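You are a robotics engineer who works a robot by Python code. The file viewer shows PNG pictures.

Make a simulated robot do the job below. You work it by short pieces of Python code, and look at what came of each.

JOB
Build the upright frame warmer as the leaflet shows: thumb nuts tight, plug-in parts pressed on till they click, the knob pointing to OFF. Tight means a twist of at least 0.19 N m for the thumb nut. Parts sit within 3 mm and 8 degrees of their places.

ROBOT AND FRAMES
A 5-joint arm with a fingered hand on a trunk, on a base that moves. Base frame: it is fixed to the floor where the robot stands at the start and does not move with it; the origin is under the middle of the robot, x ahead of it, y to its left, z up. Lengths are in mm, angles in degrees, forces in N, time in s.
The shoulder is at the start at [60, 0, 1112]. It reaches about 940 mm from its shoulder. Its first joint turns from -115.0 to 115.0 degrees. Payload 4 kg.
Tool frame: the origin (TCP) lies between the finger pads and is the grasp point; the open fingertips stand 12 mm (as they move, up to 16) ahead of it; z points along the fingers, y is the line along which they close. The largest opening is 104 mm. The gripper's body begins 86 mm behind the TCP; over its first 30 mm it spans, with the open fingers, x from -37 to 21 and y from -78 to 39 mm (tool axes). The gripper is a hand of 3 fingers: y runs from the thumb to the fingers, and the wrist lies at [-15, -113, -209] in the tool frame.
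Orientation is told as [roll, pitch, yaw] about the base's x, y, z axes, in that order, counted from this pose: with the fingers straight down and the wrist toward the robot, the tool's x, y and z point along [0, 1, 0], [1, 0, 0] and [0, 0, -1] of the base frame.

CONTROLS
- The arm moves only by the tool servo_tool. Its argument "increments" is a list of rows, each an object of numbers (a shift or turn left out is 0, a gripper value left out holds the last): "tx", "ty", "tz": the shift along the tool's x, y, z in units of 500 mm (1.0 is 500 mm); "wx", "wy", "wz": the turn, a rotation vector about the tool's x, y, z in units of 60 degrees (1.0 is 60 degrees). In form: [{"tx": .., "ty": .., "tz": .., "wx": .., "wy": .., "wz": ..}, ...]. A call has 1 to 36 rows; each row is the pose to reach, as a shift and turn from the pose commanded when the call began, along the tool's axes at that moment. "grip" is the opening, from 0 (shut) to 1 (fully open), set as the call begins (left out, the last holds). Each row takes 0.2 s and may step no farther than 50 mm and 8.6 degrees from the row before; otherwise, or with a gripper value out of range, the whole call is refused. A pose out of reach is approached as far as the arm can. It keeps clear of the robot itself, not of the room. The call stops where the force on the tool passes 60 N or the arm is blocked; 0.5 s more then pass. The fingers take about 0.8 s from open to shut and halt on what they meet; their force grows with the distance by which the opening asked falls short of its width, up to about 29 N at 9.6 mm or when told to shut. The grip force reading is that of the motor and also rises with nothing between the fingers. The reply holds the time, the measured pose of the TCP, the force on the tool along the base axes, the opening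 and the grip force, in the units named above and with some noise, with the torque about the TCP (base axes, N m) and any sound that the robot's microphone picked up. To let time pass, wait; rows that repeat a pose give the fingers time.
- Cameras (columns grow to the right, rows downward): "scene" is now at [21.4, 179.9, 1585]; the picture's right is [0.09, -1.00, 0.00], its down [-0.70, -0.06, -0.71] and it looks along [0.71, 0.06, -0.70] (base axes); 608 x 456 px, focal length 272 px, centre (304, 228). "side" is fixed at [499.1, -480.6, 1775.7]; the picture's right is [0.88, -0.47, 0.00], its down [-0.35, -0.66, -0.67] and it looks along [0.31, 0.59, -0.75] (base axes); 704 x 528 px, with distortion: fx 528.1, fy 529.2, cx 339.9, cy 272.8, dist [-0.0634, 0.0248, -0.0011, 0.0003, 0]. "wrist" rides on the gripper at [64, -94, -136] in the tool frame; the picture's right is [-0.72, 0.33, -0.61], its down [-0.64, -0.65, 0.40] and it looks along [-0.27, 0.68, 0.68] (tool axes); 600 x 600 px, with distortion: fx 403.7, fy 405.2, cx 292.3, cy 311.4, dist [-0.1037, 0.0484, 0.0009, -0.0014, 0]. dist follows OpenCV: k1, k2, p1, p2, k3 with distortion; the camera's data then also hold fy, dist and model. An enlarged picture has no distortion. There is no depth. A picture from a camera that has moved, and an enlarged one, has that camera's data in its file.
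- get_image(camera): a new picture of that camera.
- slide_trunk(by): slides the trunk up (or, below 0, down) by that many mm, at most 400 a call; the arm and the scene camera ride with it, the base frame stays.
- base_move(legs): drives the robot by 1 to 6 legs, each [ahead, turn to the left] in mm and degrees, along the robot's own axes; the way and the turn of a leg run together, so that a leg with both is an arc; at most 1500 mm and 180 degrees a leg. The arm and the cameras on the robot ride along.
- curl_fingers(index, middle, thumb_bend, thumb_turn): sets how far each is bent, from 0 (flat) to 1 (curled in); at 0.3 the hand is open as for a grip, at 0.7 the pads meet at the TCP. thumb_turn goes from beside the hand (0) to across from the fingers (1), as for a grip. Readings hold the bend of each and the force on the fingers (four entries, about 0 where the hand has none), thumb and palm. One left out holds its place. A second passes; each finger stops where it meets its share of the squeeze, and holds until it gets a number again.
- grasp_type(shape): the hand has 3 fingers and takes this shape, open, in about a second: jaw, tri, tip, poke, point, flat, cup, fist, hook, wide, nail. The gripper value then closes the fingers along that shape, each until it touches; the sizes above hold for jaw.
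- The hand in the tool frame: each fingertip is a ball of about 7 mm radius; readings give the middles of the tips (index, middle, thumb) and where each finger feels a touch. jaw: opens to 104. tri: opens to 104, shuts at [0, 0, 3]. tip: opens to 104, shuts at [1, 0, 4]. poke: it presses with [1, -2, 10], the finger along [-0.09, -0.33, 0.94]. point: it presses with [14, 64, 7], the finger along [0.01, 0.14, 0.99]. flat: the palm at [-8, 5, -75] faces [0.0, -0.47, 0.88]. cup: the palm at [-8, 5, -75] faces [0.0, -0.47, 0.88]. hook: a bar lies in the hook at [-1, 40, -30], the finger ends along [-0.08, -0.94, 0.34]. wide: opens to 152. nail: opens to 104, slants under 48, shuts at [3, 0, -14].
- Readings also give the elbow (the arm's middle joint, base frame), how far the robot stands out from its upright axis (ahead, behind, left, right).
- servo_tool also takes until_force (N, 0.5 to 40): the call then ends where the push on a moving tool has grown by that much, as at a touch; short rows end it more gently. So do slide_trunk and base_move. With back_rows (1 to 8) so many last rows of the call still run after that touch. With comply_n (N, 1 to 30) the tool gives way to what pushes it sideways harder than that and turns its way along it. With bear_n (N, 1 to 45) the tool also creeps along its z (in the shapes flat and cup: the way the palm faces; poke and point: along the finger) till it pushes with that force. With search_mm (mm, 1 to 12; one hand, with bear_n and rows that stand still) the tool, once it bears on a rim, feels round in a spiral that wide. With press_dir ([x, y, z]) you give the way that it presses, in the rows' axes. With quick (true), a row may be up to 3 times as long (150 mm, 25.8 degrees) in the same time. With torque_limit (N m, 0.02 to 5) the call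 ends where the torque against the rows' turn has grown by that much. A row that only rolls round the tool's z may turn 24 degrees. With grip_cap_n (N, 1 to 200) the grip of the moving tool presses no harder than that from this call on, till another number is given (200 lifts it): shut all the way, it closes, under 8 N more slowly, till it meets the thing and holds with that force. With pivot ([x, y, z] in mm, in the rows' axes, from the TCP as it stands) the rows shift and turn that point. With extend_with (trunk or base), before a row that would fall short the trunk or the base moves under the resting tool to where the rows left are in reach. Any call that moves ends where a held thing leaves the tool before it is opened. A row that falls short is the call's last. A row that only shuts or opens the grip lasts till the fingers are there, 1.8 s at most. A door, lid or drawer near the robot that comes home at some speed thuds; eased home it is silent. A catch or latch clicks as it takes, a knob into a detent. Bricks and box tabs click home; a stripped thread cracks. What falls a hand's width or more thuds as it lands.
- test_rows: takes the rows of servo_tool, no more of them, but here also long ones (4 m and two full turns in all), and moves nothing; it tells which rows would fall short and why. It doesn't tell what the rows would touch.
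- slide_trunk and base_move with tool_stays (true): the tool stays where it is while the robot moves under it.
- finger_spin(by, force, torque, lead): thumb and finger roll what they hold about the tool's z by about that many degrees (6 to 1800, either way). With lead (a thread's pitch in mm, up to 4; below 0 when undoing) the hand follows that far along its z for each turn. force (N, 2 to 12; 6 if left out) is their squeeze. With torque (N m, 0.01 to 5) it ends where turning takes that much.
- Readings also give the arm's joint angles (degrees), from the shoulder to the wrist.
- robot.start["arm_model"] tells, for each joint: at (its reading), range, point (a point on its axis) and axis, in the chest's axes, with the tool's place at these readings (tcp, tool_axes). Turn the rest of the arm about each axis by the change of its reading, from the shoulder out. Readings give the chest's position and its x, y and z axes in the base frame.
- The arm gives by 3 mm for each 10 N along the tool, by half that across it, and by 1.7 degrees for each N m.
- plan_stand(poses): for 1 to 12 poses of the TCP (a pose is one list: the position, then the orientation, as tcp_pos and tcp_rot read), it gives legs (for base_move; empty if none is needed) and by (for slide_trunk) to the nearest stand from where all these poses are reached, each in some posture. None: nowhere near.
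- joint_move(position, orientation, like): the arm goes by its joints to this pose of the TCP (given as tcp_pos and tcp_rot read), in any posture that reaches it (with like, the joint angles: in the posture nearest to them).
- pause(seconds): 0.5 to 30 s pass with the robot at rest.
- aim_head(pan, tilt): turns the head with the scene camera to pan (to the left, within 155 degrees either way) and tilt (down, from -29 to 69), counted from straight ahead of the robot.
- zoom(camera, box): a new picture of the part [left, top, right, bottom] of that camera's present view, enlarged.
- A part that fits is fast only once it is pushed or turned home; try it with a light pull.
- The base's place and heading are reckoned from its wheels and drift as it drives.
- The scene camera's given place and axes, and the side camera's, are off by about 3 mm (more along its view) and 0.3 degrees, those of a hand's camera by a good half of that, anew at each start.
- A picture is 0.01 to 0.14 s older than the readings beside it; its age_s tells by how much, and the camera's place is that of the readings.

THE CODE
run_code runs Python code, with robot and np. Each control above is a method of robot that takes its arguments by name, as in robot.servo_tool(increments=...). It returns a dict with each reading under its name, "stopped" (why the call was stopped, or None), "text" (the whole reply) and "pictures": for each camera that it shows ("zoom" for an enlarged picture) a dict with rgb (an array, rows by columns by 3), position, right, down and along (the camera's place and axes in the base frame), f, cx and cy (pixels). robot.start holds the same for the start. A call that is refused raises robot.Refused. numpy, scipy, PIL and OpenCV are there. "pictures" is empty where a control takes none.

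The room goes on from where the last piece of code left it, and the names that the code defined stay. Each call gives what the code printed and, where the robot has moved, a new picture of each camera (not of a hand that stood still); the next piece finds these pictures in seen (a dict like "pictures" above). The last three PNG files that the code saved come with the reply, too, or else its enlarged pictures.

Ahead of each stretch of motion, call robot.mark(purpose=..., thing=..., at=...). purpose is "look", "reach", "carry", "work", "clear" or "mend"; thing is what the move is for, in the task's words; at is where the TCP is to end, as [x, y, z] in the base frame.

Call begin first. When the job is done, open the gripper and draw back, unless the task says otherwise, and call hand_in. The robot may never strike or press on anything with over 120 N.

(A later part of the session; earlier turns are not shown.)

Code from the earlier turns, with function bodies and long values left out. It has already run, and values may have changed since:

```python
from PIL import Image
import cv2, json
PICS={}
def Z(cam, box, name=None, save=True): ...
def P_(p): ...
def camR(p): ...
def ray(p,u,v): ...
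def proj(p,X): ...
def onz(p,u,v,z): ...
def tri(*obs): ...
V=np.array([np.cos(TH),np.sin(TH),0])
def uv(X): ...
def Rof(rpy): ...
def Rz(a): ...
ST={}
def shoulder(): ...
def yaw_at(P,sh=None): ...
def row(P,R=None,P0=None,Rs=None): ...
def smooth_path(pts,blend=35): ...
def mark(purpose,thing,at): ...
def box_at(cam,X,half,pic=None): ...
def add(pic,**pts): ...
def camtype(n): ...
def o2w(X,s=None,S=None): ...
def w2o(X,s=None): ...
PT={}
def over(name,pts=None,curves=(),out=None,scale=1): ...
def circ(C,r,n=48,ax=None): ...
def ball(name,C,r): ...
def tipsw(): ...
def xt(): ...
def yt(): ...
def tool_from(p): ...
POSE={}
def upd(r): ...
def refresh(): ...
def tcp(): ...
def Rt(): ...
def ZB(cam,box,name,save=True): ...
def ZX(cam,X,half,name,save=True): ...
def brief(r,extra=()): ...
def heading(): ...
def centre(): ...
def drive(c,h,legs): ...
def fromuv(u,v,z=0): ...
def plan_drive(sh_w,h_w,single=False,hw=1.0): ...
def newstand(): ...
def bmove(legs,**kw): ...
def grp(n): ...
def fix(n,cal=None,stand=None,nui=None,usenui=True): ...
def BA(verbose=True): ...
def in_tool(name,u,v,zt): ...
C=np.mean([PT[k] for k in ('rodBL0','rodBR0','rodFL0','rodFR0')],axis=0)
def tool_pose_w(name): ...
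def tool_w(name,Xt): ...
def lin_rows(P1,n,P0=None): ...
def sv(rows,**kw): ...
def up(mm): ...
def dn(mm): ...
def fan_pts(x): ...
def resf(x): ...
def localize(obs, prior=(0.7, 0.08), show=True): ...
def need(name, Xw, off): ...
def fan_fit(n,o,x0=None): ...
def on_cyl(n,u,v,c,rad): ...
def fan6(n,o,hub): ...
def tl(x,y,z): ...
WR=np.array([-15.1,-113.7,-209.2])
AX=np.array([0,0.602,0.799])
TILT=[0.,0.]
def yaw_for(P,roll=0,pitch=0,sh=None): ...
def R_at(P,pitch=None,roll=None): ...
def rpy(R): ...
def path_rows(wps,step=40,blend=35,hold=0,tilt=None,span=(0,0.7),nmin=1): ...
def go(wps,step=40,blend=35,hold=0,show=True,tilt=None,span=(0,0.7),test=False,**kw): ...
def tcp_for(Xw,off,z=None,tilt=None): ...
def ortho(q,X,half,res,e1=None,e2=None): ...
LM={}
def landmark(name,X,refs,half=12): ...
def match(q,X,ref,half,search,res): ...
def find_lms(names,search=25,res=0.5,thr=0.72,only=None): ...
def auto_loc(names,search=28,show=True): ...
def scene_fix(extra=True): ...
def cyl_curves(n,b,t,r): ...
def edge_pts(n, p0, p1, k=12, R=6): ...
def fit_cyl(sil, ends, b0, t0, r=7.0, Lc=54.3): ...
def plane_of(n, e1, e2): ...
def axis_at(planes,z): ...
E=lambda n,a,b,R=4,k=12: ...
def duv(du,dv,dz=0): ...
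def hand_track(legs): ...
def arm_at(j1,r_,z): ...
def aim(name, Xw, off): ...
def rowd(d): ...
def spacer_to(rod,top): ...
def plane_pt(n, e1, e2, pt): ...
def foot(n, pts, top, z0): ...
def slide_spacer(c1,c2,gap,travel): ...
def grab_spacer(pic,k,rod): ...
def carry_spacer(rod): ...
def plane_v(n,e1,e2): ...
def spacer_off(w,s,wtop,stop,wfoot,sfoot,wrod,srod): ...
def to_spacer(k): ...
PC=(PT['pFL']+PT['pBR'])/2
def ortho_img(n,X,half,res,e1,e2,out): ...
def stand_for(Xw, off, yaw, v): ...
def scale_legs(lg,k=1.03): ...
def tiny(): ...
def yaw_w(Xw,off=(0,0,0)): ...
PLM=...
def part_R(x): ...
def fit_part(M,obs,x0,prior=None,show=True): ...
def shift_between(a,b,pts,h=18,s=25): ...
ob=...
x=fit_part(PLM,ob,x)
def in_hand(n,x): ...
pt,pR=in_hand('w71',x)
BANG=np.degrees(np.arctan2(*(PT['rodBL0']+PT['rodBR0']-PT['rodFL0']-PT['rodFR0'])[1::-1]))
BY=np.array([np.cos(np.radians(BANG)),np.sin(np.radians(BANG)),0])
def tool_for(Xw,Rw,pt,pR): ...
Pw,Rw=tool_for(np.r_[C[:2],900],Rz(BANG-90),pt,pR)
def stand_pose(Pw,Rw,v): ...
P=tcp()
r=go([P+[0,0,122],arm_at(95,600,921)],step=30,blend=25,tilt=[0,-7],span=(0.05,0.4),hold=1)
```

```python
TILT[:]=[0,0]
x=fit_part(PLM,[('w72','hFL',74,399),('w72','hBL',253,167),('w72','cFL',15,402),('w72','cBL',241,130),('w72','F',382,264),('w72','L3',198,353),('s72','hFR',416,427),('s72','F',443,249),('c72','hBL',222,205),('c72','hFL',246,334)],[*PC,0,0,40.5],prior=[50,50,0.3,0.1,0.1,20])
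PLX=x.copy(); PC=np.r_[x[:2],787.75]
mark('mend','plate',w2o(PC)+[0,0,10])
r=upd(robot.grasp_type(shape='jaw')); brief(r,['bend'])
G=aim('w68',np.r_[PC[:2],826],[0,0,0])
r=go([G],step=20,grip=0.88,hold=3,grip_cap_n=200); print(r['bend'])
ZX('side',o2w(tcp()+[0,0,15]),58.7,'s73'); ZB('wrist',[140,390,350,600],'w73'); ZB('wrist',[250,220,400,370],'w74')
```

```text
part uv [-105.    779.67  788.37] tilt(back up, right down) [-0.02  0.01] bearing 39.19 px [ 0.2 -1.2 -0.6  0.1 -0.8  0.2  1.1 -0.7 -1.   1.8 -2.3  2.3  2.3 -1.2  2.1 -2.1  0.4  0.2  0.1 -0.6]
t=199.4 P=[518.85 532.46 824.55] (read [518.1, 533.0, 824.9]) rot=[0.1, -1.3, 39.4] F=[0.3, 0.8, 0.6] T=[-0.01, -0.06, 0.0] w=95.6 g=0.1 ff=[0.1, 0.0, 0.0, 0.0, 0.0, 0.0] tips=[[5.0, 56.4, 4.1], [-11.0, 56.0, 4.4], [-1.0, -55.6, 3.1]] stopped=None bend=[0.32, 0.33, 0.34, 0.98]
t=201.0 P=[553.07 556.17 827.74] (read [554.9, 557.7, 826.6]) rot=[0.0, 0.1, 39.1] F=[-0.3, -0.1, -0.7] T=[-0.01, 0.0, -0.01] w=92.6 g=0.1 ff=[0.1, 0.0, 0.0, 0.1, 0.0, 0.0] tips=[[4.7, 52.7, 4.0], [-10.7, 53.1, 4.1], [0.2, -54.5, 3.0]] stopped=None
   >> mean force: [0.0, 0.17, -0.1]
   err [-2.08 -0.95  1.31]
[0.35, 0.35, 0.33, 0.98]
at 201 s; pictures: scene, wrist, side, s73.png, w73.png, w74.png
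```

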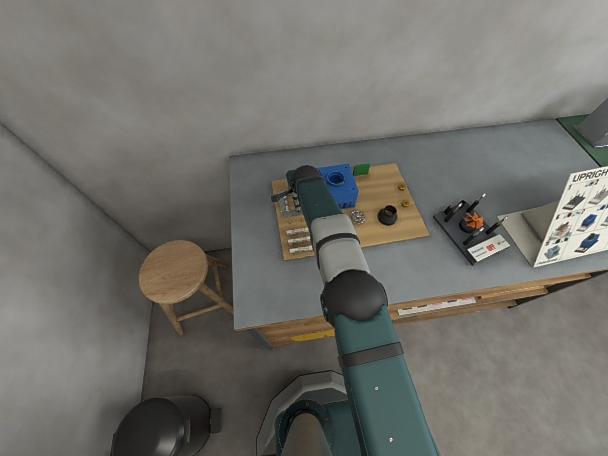

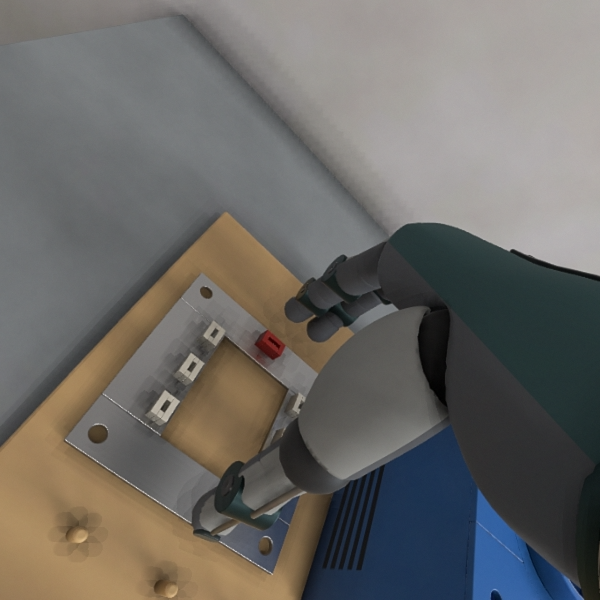

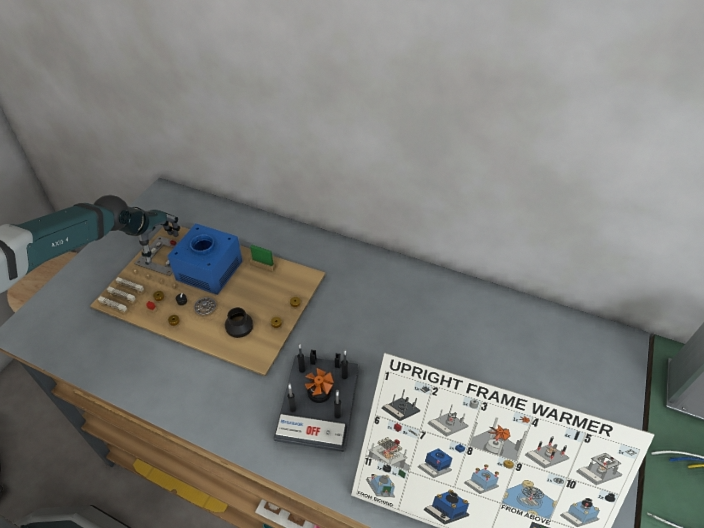

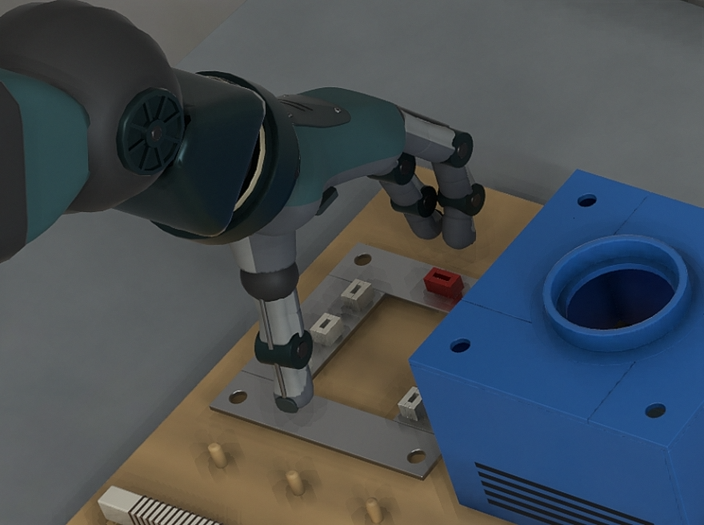

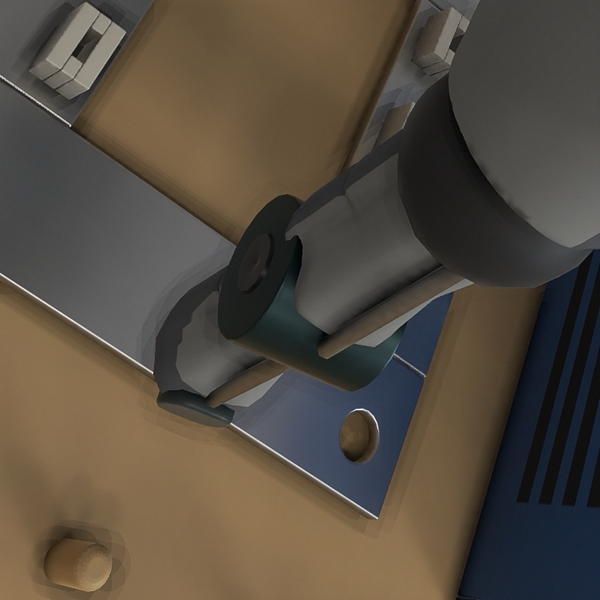

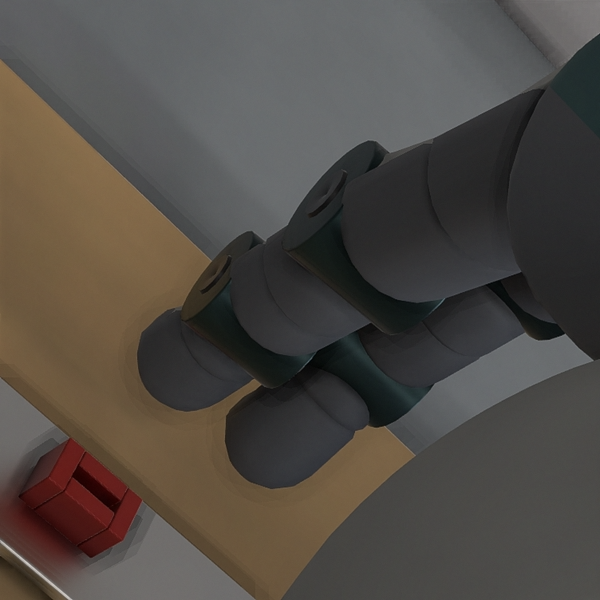

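View /tmp/s73.png

```text
The path /tmp/s73.png does not exist. Please provide a valid path.
```

```python
import inspect
import os; print(os.getcwd())
ZX('side',PC+[0,0,25],90,'s75'); ZB('wrist',[0,0,600,600],'w75'); ZX('scene',PC+[0,0,25],60,'c75')
print(ST['text'])
```

```text
/workdir/runs/start0
time: 201.0
tcp_pos: [554.9, 557.7, 826.6]
tcp_rot: [0.0, 0.1, 39.1]
contact_force: [-0.3, -0.1, -0.7]
mean force: [0.0, 0.17, -0.1]
ft_torque: [-0.01, 0.0, -0.01]
gripper_width: 92.6
grip_force: 0.1
shape: jaw
bend: [0.35, 0.35, 0.33, 0.98]
finger forces: [0.1, 0.0, 0.0, 0.1, 0.0, 0.0]
fingertips: [[4.7, 52.7, 4.0], [-10.7, 53.1, 4.1], [0.2, -54.5, 3.0]]
joint angles: [-93.8, 77.9, 0.0, 36.1, 0.0, 29.1, 0.0]
elbow: [212.5, 260.5, 1147.0]
joints allow a turn about the tool's z of: [0.0, 0.0]
trunk travel left (down, up): [-625.0, 365.0]
robot x, y, heading: [-85.4, 94.6, -54.7]
stands out: [286.0, 286.0, 866.0, 326.0]
chest position: [-85.5, 95.8, 1112.6]
chest axes: [[0.5785, -0.8157, 0.0], [0.8157, 0.5785, -0.0004], [0.0003, 0.0002, 1.0]]
head pan, tilt: [82.1, 60.0]
at 201 s; pictures: s75.png, w75.png, c75.png
```

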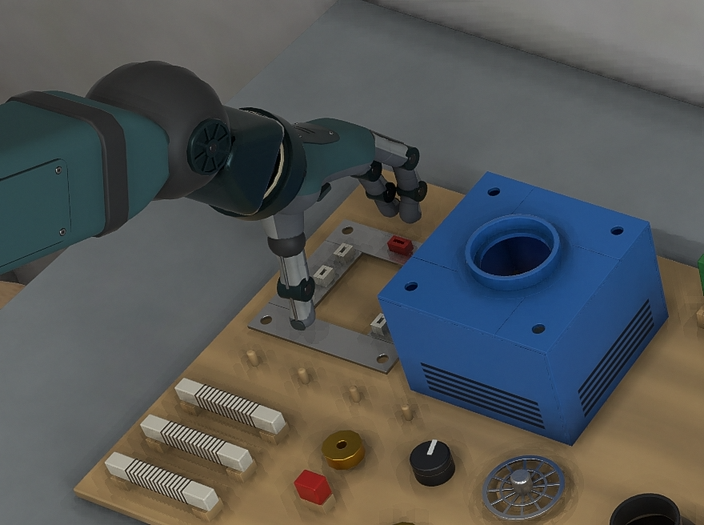

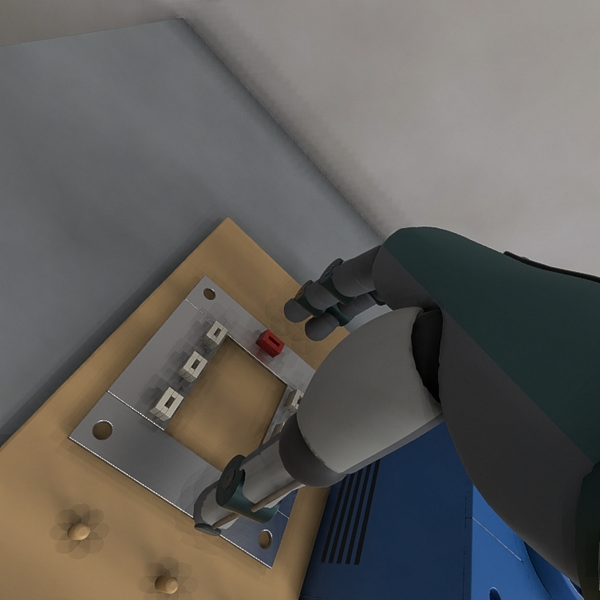

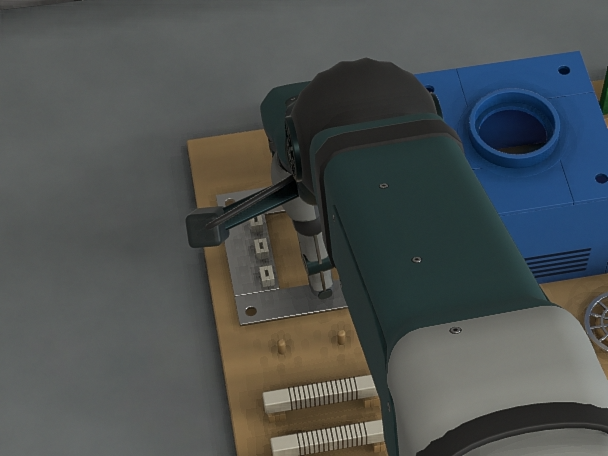

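```python
ZB('wrist',[160,440,280,560],'w76'); ZB('wrist',[250,250,370,370],'w77')
Xs=o2w(tcp())+np.array([0,0,0])
ZX('side',Xs,58.7,'s76')
```

```text
at 201 s; pictures: w76.png, w77.png, s76.png
```

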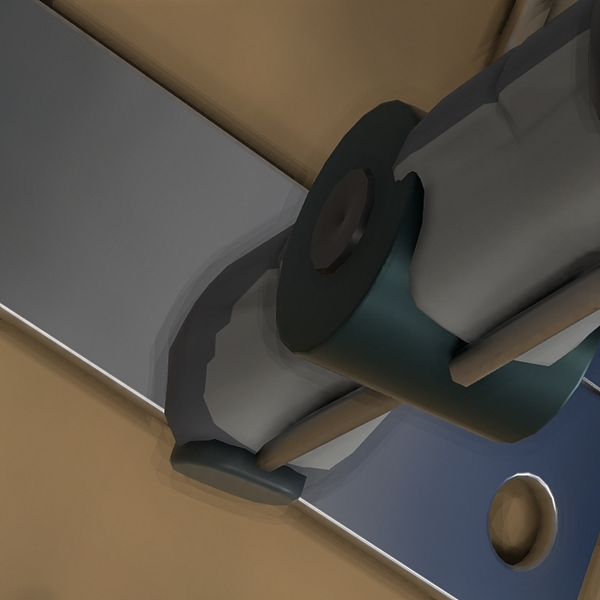

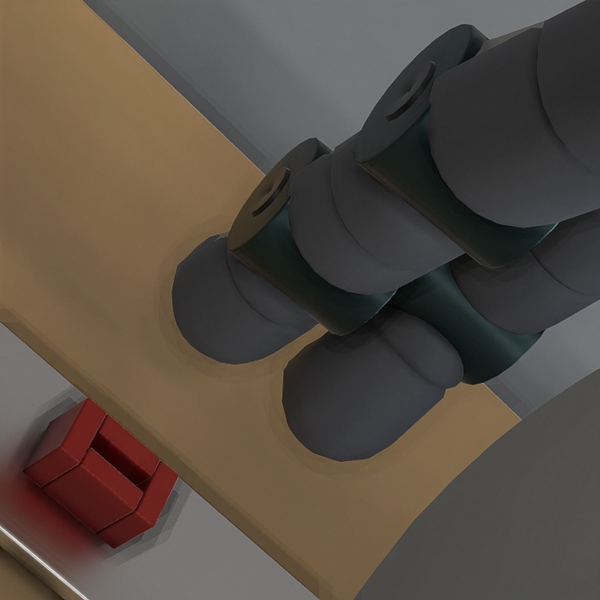

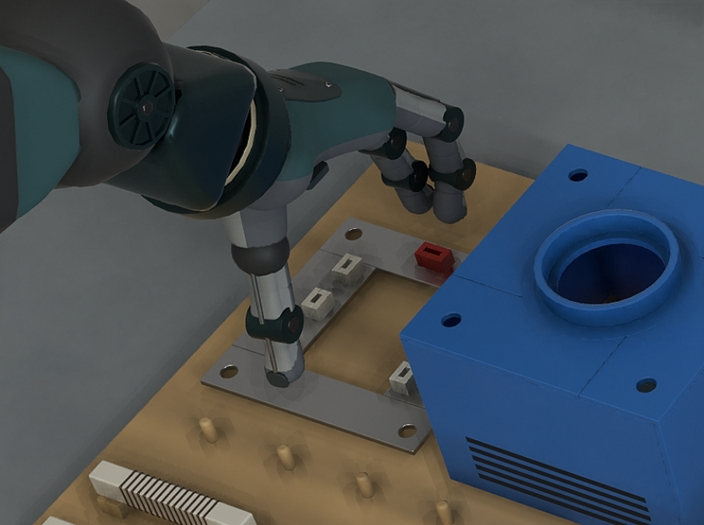

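```python
for k in ['pBL','pfuse','pL2','pR2']: LM.pop(k,None)
def plate_pts(x): 
    R=part_R(x); return [x[:3]+R@np.array(v,float) for v in PLM.values()]
ZB('wrist',[50,240,350,540],'w78')
over('w78',plate_pts(PLX),out='o1',scale=1.5)
over('s76',plate_pts(PLX)+list(tool_w('s76',ST['fingertips'])),out='o2',scale=1.5)
print(in_hand('w78',PLX))
print(tcp(), POSE)
```

```text
(array([-0.07,  2.01, 39.37]), array([[-1.  , -0.01, -0.  ],
       [-0.01,  1.  , -0.  ],
       [ 0.  , -0.  , -1.  ]]))
[553.07 556.17 827.74] {'P': array([553.07, 556.17, 827.74]), 'R': array([[-0.63,  0.78, -0.  ],
       [ 0.78,  0.63, -0.  ],
       [-0.  , -0.  , -1.  ]])}
at 201 s; pictures: w78.png, o1.png, o2.png
```

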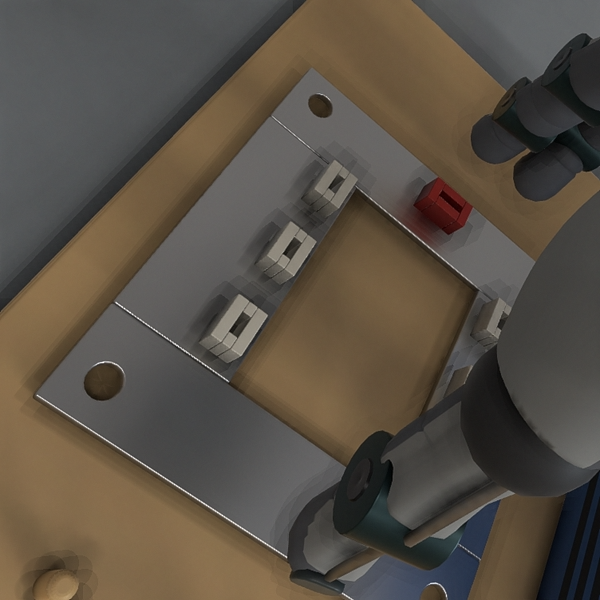

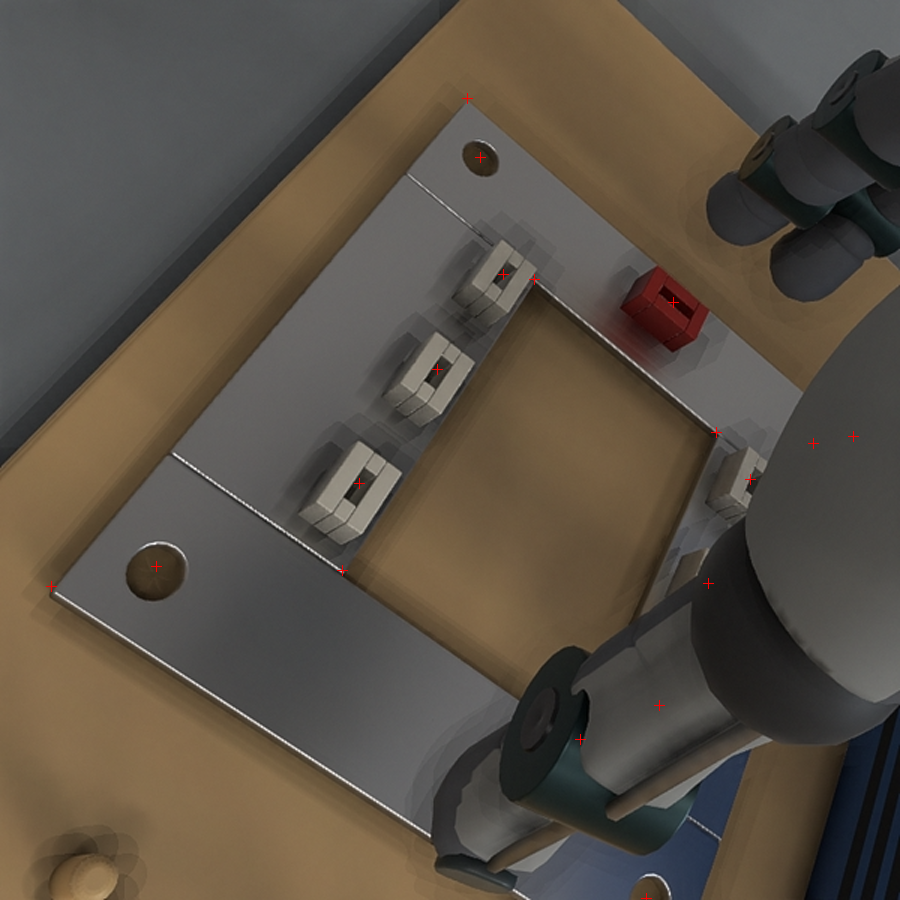

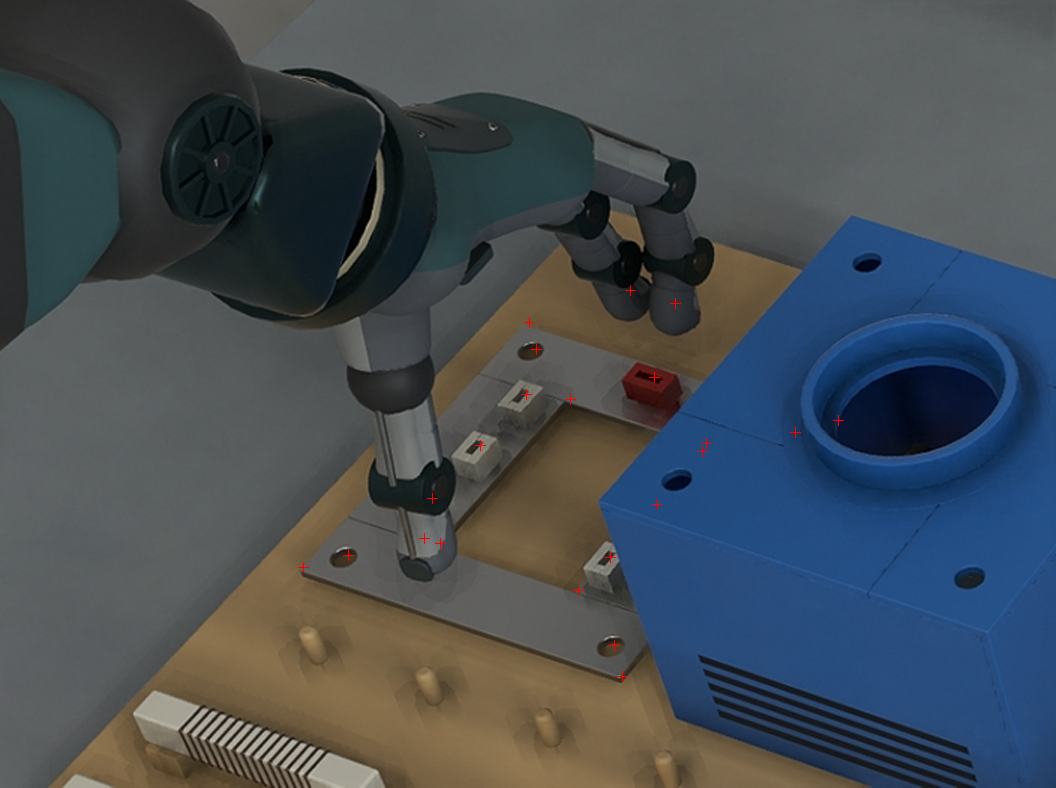

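```python
P0=tcp(); Pg=P0+xt()*1.4+yt()*3.0; Pg[2]=798
mark('reach','plate',Pg)
d=Pg-P0
r=sv([rowd(np.r_[d[:2]*0.5,-6]),rowd(np.r_[d[:2],-13]),rowd(np.r_[d[:2],-19])],grip=1.0)
r=sv([dn(3*i) for i in range(1,7)],until_force=2.5)
ZB('wrist',[100,270,400,570],'w79'); ZX('side',o2w(tcp()),58.7,'s79')
```

```text
t=202.0 P=[556.02 558.81 807.54] (read [554.8, 559.2, 806.4]) rot=[0.1, 0.1, 39.1] F=[-1.0, -0.3, 0.2] T=[0.0, 0.01, 0.01] w=95.4 g=0.1 ff=[0.0, 0.1, 0.0, 0.0, 0.0, 0.1] tips=[[6.1, 58.8, 2.7], [-11.1, 58.8, 4.0], [-0.4, -59.7, -0.1]] stopped=None
t=204.0 P=[558.09 560.27 799.75] (read [558.2, 560.7, 799.7]) rot=[0.0, 0.0, 39.1] F=[-0.1, 0.1, 0.8] T=[0.0, -0.06, 0.02] w=94.3 g=0.1 ff=[0.1, 1.2, 0.0, 0.1, 0.4, 0.0] tips=[[6.1, 58.8, 2.7], [-11.1, 58.8, 4.0], [-0.1, -59.4, 0.1]] stopped=stopped in row 5: the force on the tool changed by as much as was asked; the commanded pose now lies on the row's line, as far along as the tool got
   >> touch: [-, [-9.2, 63.2, 10.9], [-0.8, -58.2, 7.6]]
   >> stopped in row 5: the force on the tool changed by as much as was asked; the commanded pose now lies on the row's line, as far along as the tool got
at 206 s; pictures: scene, wrist, side, w79.png, s79.png
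```

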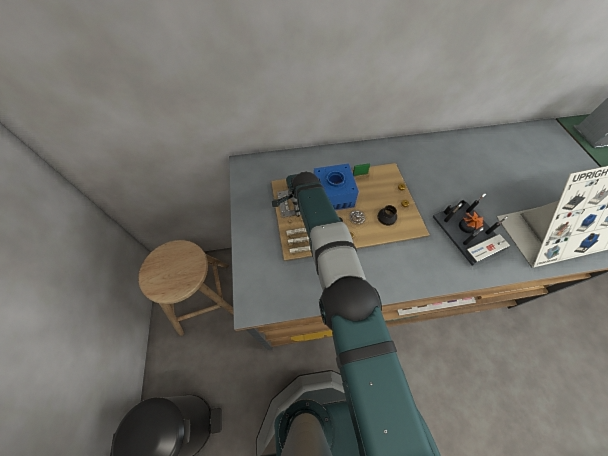

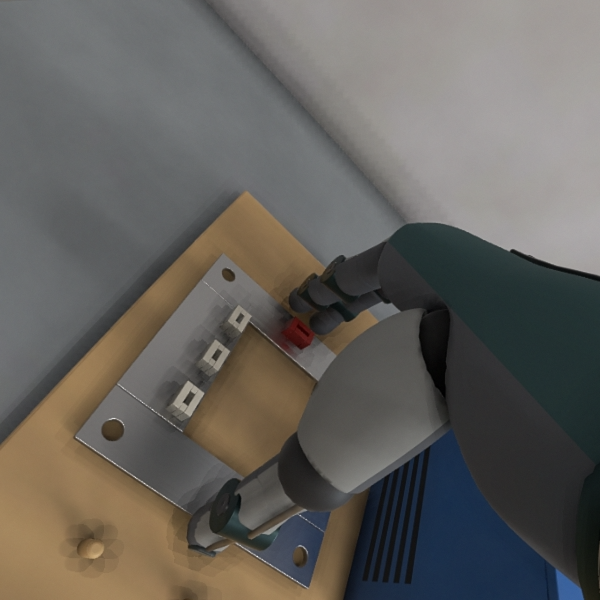

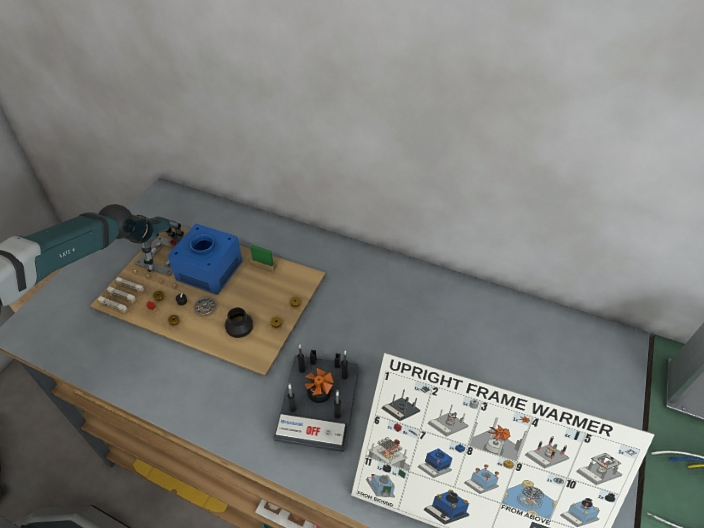

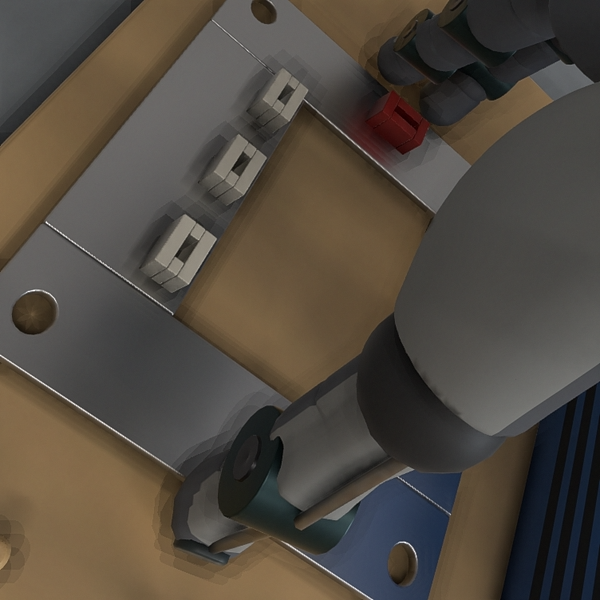

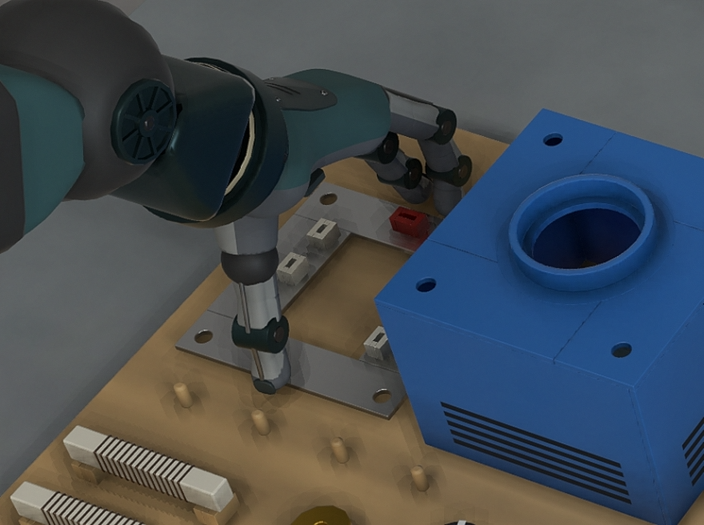

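```python
ZB('wrist',[160,480,260,580],'w80'); ZB('wrist',[265,260,365,360],'w81')
print(in_hand('w80',PLX)); print(ST['text'])
p=PICS['s79']; im=Image.fromarray(p['rgb']).crop((200,300,340,420)).resize((840,720),Image.BICUBIC); im.save('o1.png')
```

```text
(array([-0.44, -3.1 , 11.8 ]), array([[-1.  , -0.02, -0.  ],
       [-0.02,  1.  ,  0.  ],
       [ 0.  ,  0.  , -1.  ]]))
time: 204.0
tcp_pos: [558.2, 560.7, 799.7]
tcp_rot: [0.0, 0.0, 39.1]
contact_force: [-0.1, 0.1, 0.8]
ft_torque: [0.0, -0.06, 0.02]
gripper_width: 94.3
grip_force: 0.1
shape: jaw
bend: [0.3, 0.3, 0.36, 0.97]
finger forces: [0.1, 1.2, 0.0, 0.1, 0.4, 0.0]
fingertips: [[6.1, 58.8, 2.7], [-11.1, 58.8, 4.0], [-0.1, -59.4, 0.1]]
touch: [-, [-9.2, 63.2, 10.9], [-0.8, -58.2, 7.6]]
joint angles: [-93.8, 83.9, 0.0, 28.8, 0.0, 30.3, 0.1]
elbow: [212.2, 261.9, 1113.3]
joints allow a turn about the tool's z of: [0.0, 0.0]
trunk travel left (down, up): [-625.0, 365.0]
robot x, y, heading: [-85.4, 94.6, -54.7]
stands out: [286.0, 286.0, 871.0, 326.0]
chest position: [-85.7, 95.6, 1112.6]
chest axes: [[0.5785, -0.8157, 0.0], [0.8157, 0.5785, -0.0001], [0.0001, 0.0001, 1.0]]
head pan, tilt: [82.1, 60.0]
stopped in row 5: the force on the tool changed by as much as was asked; the commanded pose now lies on the row's line, as far along as the tool got
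at 209 s; pictures: w80.png, w81.png, o1.png
```

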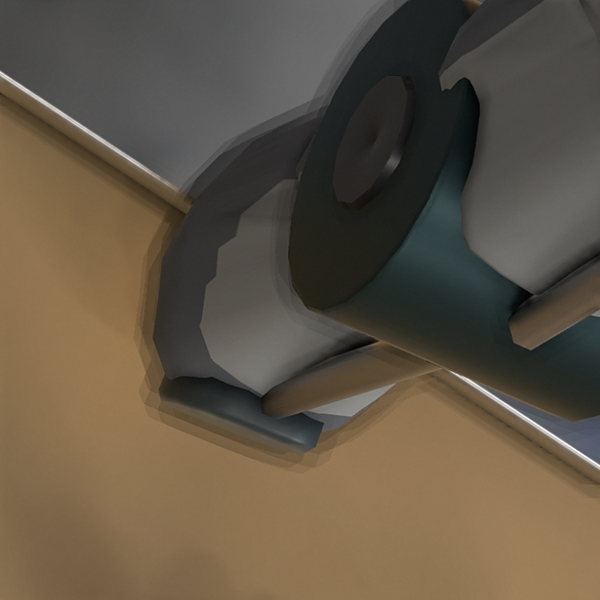

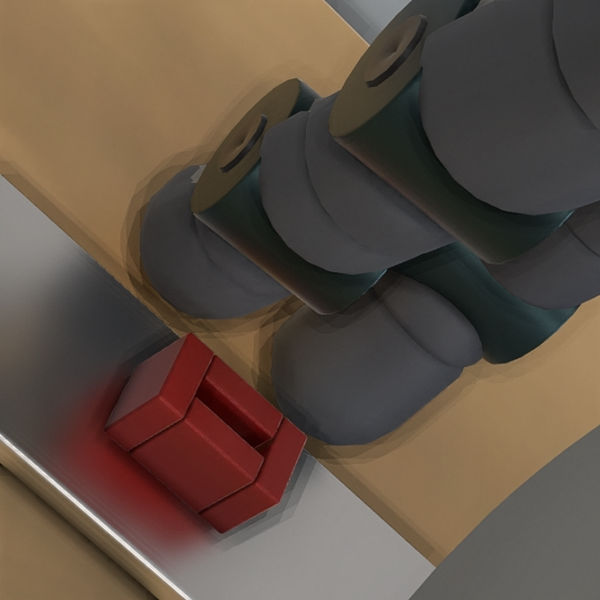

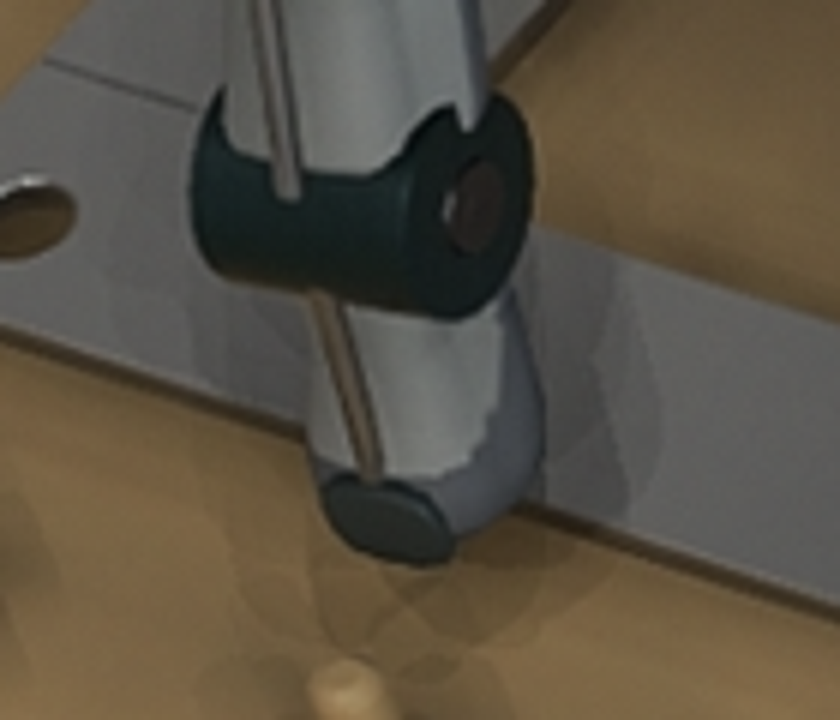

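```python
def tool_plane(n,u,v,x,ax=0):
    P,R=tool_pose_w(n); o,d=ray(fix(n),u,v); o=(o-P)@R; d=d@R; return o+d*(x-o[ax])/d[ax]
for x in (0,): 
    print('nail w',tool_plane('w80',240,412,x),' s',tool_plane('s79',264.7,386.7,x))
for x in (7,8,9,10): print(x,'IP w',tool_plane('w80',372,140,x),' s',tool_plane('s79',279.2,334.5,-x))
print('rod end', tool_plane('w80',272,402,0), tool_plane('w80',522,325,0), tool_plane('s79',200+372/6,300+472/6,0), tool_plane('s79',200+288/6,300+192/6,0))
print('earlier (0.88): nail',tool_plane('w76',238,472,0),'IP',tool_plane('w76',342,220,8.5),'rod',tool_plane('w76',268,458,0),tool_plane('w76',462,362,0))
print('side earlier', tool_plane('s76',278,379,0), tool_plane('s76',294,325,-8.5))
```

```text
nail w [ -0.   -67.36   3.63]  s [  0.   -70.04   5.36]
7 IP w [  7.   -55.98 -12.67]  s [ -7.   -58.63 -18.56]
8 IP w [  8.   -56.66 -14.85]  s [ -8.   -59.48 -19.8 ]
9 IP w [  9.   -57.33 -17.03]  s [ -9.   -60.33 -21.04]
10 IP w [ 10.   -58.01 -19.21]  s [-10.   -61.18 -22.28]
rod end [  0.   -66.79   0.15] [  0.   -62.89 -23.83] [  0.   -69.76   0.56] [  0.   -67.33 -25.99]
earlier (0.88): nail [  0.   -62.68   2.81] IP [  8.5  -50.5  -14.13] rod [  0.   -61.8   -0.78] [  0.   -56.26 -21.59]
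side earlier [  0.   -60.87   9.34] [ -8.5  -49.91 -16.08]
at 209 s; pictures: none, as the robot has not moved
```

```python
for n,p in PICS.items():
    s=p.get('st')
    if s and s['time']>165 and (p.get('cam')=='wrist'):
        print(n,s['time'],s['shape'],'P',s['tcp_pos'],s['tcp_rot'],'w',s['gripper_width'],'g',s['grip_force'],'F',s['contact_force'],'ff',s['finger forces'],'bend',s['bend'],'tips',s['fingertips'],[l for l in s['text'].split('\n') if l.startswith('touch')])
print()
seenb=set()
for n,p in PICS.items():
    s=p.get('st')
    if s and s['time']<=165 and s['time'] not in seenb and 'touch' in s['text']:
        seenb.add(s['time']); print(n,s['time'],s['shape'],'w',s['gripper_width'],'g',s['grip_force'],'ff',s['finger forces'],'bend',s['bend'],'tips',s['fingertips'],[l for l in s['text'].split('\n') if l.startswith('touch')])
```

```text
, 0.0, 10.0, 0.0] bend [0.72, 1.0, 0.5, 1.0] tips [[2.6, 15.9, -10.7], [-9.2, -2.2, -58.6], [3.1, -17.8, -15.2]] ['touch: [[-1.1, 11.0, -6.7], -, [-1.4, -11.6, -7.4]]']
w72 198.5 nail P [519.9, 533.0, 825.4] [0.1, -1.3, 39.4] w 0.3 g 0.0 F [-1.4, -0.1, 0.6] ff [0.0, 0.0, 0.0, 0.0, 0.0, 0.0] bend [0.76, 0.93, 0.5, 1.0] tips [[4.7, 6.4, -13.4], [-7.3, -4.0, -47.1], [2.6, -9.5, -14.9]] []
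w73 201.0 jaw P [554.9, 557.7, 826.6] [0.0, 0.1, 39.1] w 92.6 g 0.1 F [-0.3, -0.1, -0.7] ff [0.1, 0.0, 0.0, 0.1, 0.0, 0.0] bend [0.35, 0.35, 0.33, 0.98] tips [[4.7, 52.7, 4.0], [-10.7, 53.1, 4.1], [0.2, -54.5, 3.0]] []
w74 201.0 jaw P [554.9, 557.7, 826.6] [0.0, 0.1, 39.1] w 92.6 g 0.1 F [-0.3, -0.1, -0.7] ff [0.1, 0.0, 0.0, 0.1, 0.0, 0.0] bend [0.35, 0.35, 0.33, 0.98] tips [[4.7, 52.7, 4.0], [-10.7, 53.1, 4.1], [0.2, -54.5, 3.0]] []
w75 201.0 jaw P [554.9, 557.7, 826.6] [0.0, 0.1, 39.1] w 92.6 g 0.1 F [-0.3, -0.1, -0.7] ff [0.1, 0.0, 0.0, 0.1, 0.0, 0.0] bend [0.35, 0.35, 0.33, 0.98] tips [[4.7, 52.7, 4.0], [-10.7, 53.1, 4.1], [0.2, -54.5, 3.0]] []
w76 201.0 jaw P [554.9, 557.7, 826.6] [0.0, 0.1, 39.1] w 92.6 g 0.1 F [-0.3, -0.1, -0.7] ff [0.1, 0.0, 0.0, 0.1, 0.0, 0.0] bend [0.35, 0.35, 0.33, 0.98] tips [[4.7, 52.7, 4.0], [-10.7, 53.1, 4.1], [0.2, -54.5, 3.0]] []
w77 201.0 jaw P [554.9, 557.7, 826.6] [0.0, 0.1, 39.1] w 92.6 g 0.1 F [-0.3, -0.1, -0.7] ff [0.1, 0.0, 0.0, 0.1, 0.0, 0.0] bend [0.35, 0.35, 0.33, 0.98] tips [[4.7, 52.7, 4.0], [-10.7, 53.1, 4.1], [0.2, -54.5, 3.0]] []
w78 201.0 jaw P [554.9, 557.7, 826.6] [0.0, 0.1, 39.1] w 92.6 g 0.1 F [-0.3, -0.1, -0.7] ff [0.1, 0.0, 0.0, 0.1, 0.0, 0.0] bend [0.35, 0.35, 0.33, 0.98] tips [[4.7, 52.7, 4.0], [-10.7, 53.1, 4.1], [0.2, -54.5, 3.0]] []
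w79 204.0 jaw P [558.2, 560.7, 799.7] [0.0, 0.0, 39.1] w 94.3 g 0.1 F [-0.1, 0.1, 0.8] ff [0.1, 1.2, 0.0, 0.1, 0.4, 0.0] bend [0.3, 0.3, 0.36, 0.97] tips [[6.1, 58.8, 2.7], [-11.1, 58.8, 4.0], [-0.1, -59.4, 0.1]] ['touch: [-, [-9.2, 63.2, 10.9], [-0.8, -58.2, 7.6]]']
w80 204.0 jaw P [558.2, 560.7, 799.7] [0.0, 0.0, 39.1] w 94.3 g 0.1 F [-0.1, 0.1, 0.8] ff [0.1, 1.2, 0.0, 0.1, 0.4, 0.0] bend [0.3, 0.3, 0.36, 0.97] tips [[6.1, 58.8, 2.7], [-11.1, 58.8, 4.0], [-0.1, -59.4, 0.1]] ['touch: [-, [-9.2, 63.2, 10.9], [-0.8, -58.2, 7.6]]']
w81 204.0 jaw P [558.2, 560.7, 799.7] [0.0, 0.0, 39.1] w 94.3 g 0.1 F [-0.1, 0.1, 0.8] ff [0.1, 1.2, 0.0, 0.1, 0.4, 0.0] bend [0.3, 0.3, 0.36, 0.97] tips [[6.1, 58.8, 2.7], [-11.1, 58.8, 4.0], [-0.1, -59.4, 0.1]] ['touch: [-, [-9.2, 63.2, 10.9], [-0.8, -58.2, 7.6]]']

w7 11.1 jaw w 34.9 g 29.1 ff [11.7, 6.4, 0.0, 0.0, 18.1, 0.0] bend [0.57, 0.58, 0.56, 1.0] tips [[6.1, 24.0, 3.5], [-11.3, 23.0, 3.9], [-0.3, -24.8, 3.2]] ['touch: [[4.3, 19.9, 3.8], [-10.6, 18.2, 3.6], [1.4, -21.6, 3.2]]']
w10 27.8 jaw w 29.9 g 28.8 ff [17.5, 11.9, 0.0, 0.1, 28.0, 0.1] bend [0.58, 0.58, 0.56, 1.0] tips [[6.9, 22.6, 3.7], [-11.9, 23.7, 3.5], [-0.3, -24.8, 3.2]] ['touch: [[4.1, 20.2, 3.7], [-10.3, 19.1, 2.8], [0.7, -20.3, 2.7]]']
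w15 29.9 jaw w 29.9 g 28.3 ff [17.6, 11.8, 0.0, 0.0, 28.0, 0.0] bend [0.58, 0.59, 0.56, 1.0] tips [[6.9, 22.6, 3.7], [-11.9, 23.7, 3.5], [-0.3, -24.8, 3.2]] ['touch: [[4.6, 19.8, 3.5], [-10.0, 19.3, 3.2], [-0.2, -21.1, 2.9]]']
w19 34.5 jaw w 30.4 g 28.5 ff [35.4, 13.0, 0.0, 0.1, 29.2, 0.0] bend [0.59, 0.59, 0.57, 1.0] tips [[5.6, 22.6, 2.9], [-12.3, 22.2, 3.1], [-1.6, -25.3, 3.3]] ['touch: [[3.9, 21.3, 7.8], [-10.0, 18.5, 4.0], [-0.4, -21.6, 3.0]]']
w20 36.5 jaw w 30.1 g 29.3 ff [19.2, 11.5, 0.1, 0.0, 25.6, 0.1] bend [0.58, 0.58, 0.57, 1.0] tips [[5.6, 23.1, 4.0], [-12.2, 23.0, 5.1], [-1.6, -25.3, 3.3]] ['touch: [[4.0, 20.5, 3.7], [-10.0, 18.9, 4.0], [-0.1, -19.8, 3.4]]']
w23 46.1 tip w 18.4 g 5.3 ff [2.0, 0.0, 0.1, 0.0, 1.8, 0.1] bend [0.67, 0.97, 0.63, 1.0] tips [[1.3, 11.5, 4.0], [-9.0, -4.1, -53.3], [0.3, -14.2, 1.7]] ['touch: [[0.8, 7.9, 6.1], -, [1.3, -9.1, 6.3]]']
w24 48.6 tip w 32.9 g 0.0 ff [0.0, 0.0, 0.0, 0.0, 0.9, 0.0] bend [0.57, 0.93, 0.57, 1.0] tips [[-1.1, 23.8, 4.0], [-8.1, -4.8, -47.4], [0.1, -23.9, 3.2]] ['touch: [-, -, [-4.6, -26.4, 11.7]]']
w25 49.5 tip w 13.0 g 0.1 ff [2.3, 0.0, 0.0, 0.0, 1.9, 0.0] bend [0.62, 0.93, 0.64, 1.0] tips [[-0.3, 15.6, 5.4], [-8.1, -4.8, -47.4], [0.8, -16.8, 2.7]] ['touch: [[1.6, 15.0, 10.9], -, [-0.4, -15.9, 9.5]]']
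w26 50.0 tip w 9.3 g 13.0 ff [8.9, 0.0, 0.0, 0.1, 8.9, 0.0] bend [0.65, 0.93, 0.65, 1.0] tips [[0.8, 11.8, 5.8], [-8.3, -3.9, -47.9], [0.0, -17.2, 2.7]] ['touch: [[-0.1, 7.5, 6.8], -, [-2.8, -14.2, 8.4]]']
w31 58.0 nail w 24.8 g 0.1 ff [1.2, 0.0, 0.0, 0.1, 0.8, 0.0] bend [0.71, 0.93, 0.5, 1.0] tips [[2.9, 20.2, -14.1], [-8.7, -4.2, -47.6], [2.5, -20.6, -15.6]] ['touch: [[6.1, 15.8, -5.2], -, [-0.2, -14.7, -6.4]]']
w32 59.5 nail w 12.7 g 0.0 ff [15.6, 0.1, 0.0, 0.0, 11.7, 0.0] bend [0.73, 0.93, 0.5, 1.0] tips [[2.2, 11.6, -11.1], [-8.7, -4.2, -47.6], [3.5, -22.4, -12.9]] ['touch: [[1.8, 8.3, -5.5], -, [4.1, -17.1, -4.3]]']
w33 61.2 nail w 9.2 g 2.6 ff [8.0, 0.0, 0.0, 0.0, 5.0, 0.0] bend [0.74, 0.98, 0.5, 1.0] tips [[2.9, 9.7, -12.6], [-8.6, -3.9, -55.8], [3.5, -16.8, -15.0]] ['touch: [[2.9, 4.5, -6.8], -, [1.2, -12.4, -8.8]]']
w34 64.1 nail w 9.3 g 2.3 ff [35.9, 0.0, 0.1, 0.0, 6.7, 0.0] bend [0.74, 0.97, 0.5, 1.0] tips [[2.9, 9.7, -12.6], [-10.0, -3.7, -53.5], [3.5, -16.8, -15.0]] ['touch: [[2.8, 5.9, -5.8], -, [-0.3, -11.2, -8.0]]']
w36 69.5 nail w 10.9 g 5.9 ff [6.9, 0.0, 0.1, 0.0, 7.8, 0.1] bend [0.74, 1.0, 0.5, 1.0] tips [[3.5, 12.0, -12.7], [-9.3, -3.3, -58.1], [3.1, -14.8, -15.0]] ['touch: [[0.9, 6.6, -8.8], -, [1.8, -9.5, -8.4]]']
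w37 71.0 nail w 10.5 g 6.3 ff [5.3, 0.0, 0.0, 0.0, 5.5, 0.0] bend [0.74, 1.0, 0.5, 1.0] tips [[3.5, 12.0, -12.7], [-9.3, -3.3, -58.1], [3.1, -14.8, -15.0]] ['touch: [[1.7, 7.1, -8.7], -, [1.8, -10.2, -7.6]]']
w38 74.7 nail w 10.3 g 5.9 ff [6.5, 0.1, 0.0, 0.0, 6.5, 0.0] bend [0.74, 1.0, 0.5, 1.0] tips [[3.5, 12.0, -12.7], [-9.3, -3.3, -58.1], [3.1, -14.8, -15.0]] ['touch: [[0.6, 6.9, -7.4], -, [-0.2, -9.4, -8.0]]']
w42 77.3 nail w 10.9 g 6.1 ff [7.8, 0.0, 0.0, 0.0, 8.7, 0.1] bend [0.74, 1.0, 0.5, 1.0] tips [[3.5, 12.0, -12.7], [-9.3, -3.3, -58.1], [2.2, -15.3, -15.5]] ['touch: [[1.2, 6.7, -8.3], -, [0.9, -9.6, -8.0]]']
w47 90.7 tip w 3.1 g 13.5 ff [1.3, 0.1, 0.1, 0.1, 0.8, 0.0] bend [0.7, 0.94, 0.68, 1.0] tips [[1.2, 6.0, 3.7], [-7.6, -3.9, -48.6], [-0.8, -8.0, 2.4]] ['touch: [[5.2, 3.6, 0.9], -, [3.4, -4.1, -3.8]]']
w51 94.5 tip w 5.9 g 3.7 ff [5.0, 0.1, 0.0, 0.0, 4.9, 0.1] bend [0.65, 0.95, 0.67, 1.0] tips [[0.7, 10.8, 4.8], [-7.8, -2.7, -50.9], [-0.3, -13.2, 2.8]] ['touch: [[0.4, 7.1, 4.8], -, [1.4, -7.0, 2.7]]']
w52 95.8 tip w 4.7 g 3.2 ff [4.3, 0.1, 0.1, 0.1, 4.4, 0.0] bend [0.65, 0.97, 0.68, 1.0] tips [[0.7, 10.8, 4.8], [-8.9, -3.0, -54.9], [-0.1, -13.6, 4.0]] ['touch: [[0.0, 7.4, 5.0], -, [1.1, -6.7, 3.0]]']
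w53 99.7 tip w 5.1 g 3.6 ff [4.4, 0.0, 0.0, 0.0, 4.4, 0.0] bend [0.65, 0.97, 0.67, 1.0] tips [[0.7, 10.8, 4.8], [-8.0, -2.9, -53.2], [0.1, -11.5, 3.0]] ['touch: [[-0.1, 7.4, 5.2], -, [0.0, -6.3, 3.0]]']
w55 105.0 tip w 3.8 g 3.4 ff [3.9, 0.0, 0.0, 0.0, 3.9, 0.0] bend [0.65, 0.97, 0.68, 1.0] tips [[0.7, 10.8, 4.8], [-8.0, -2.9, -53.2], [0.5, -12.6, 4.4]] ['touch: [[0.0, 7.3, 5.1], -, [-0.4, -5.8, 3.3]]']
w59 127.7 jaw w 5.1 g 7.6 ff [4.1, 3.1, 0.0, 0.0, 6.0, 0.1] bend [0.69, 0.69, 0.67, 1.0] tips [[5.6, 8.0, 4.7], [-11.1, 8.5, 4.1], [0.0, -11.3, 2.5]] ['touch: [[2.8, 4.3, 4.5], [-6.4, 4.8, 3.7], [0.5, -6.3, 3.5]]']
w60 131.5 jaw w 5.6 g 7.6 ff [4.9, 3.8, 0.0, 0.0, 7.2, 0.0] bend [0.7, 0.69, 0.67, 1.0] tips [[5.6, 8.0, 4.7], [-11.1, 8.5, 4.1], [0.0, -11.3, 2.5]] ['touch: [[2.9, 3.8, 4.7], [-7.4, 4.9, 3.9], [0.4, -6.0, 3.6]]']
s61 137.0 jaw w 4.0 g 8.1 ff [4.1, 4.5, 0.0, 0.0, 7.1, 0.0] bend [0.7, 0.7, 0.68, 1.0] tips [[7.4, 7.0, 3.3], [-11.5, 8.6, 3.1], [0.1, -11.8, 3.4]] ['touch: [[3.0, 3.2, 4.2], [-8.1, 4.0, 3.8], [-0.5, -5.9, 3.3]]']
w63 149.0 jaw w 1.7 g 8.3 ff [8.7, 0.9, 0.1, 0.0, 8.3, 0.1] bend [0.66, 0.7, 0.69, 1.0] tips [[6.2, 10.6, 5.0], [-11.6, 5.8, 4.6], [-0.4, -10.9, 3.1]] ['touch: [[5.5, 7.2, 5.0], [-5.4, 4.8, 4.3], [1.0, -5.9, 4.0]]']
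at 209 s; pictures: none, as the robot has not moved
```

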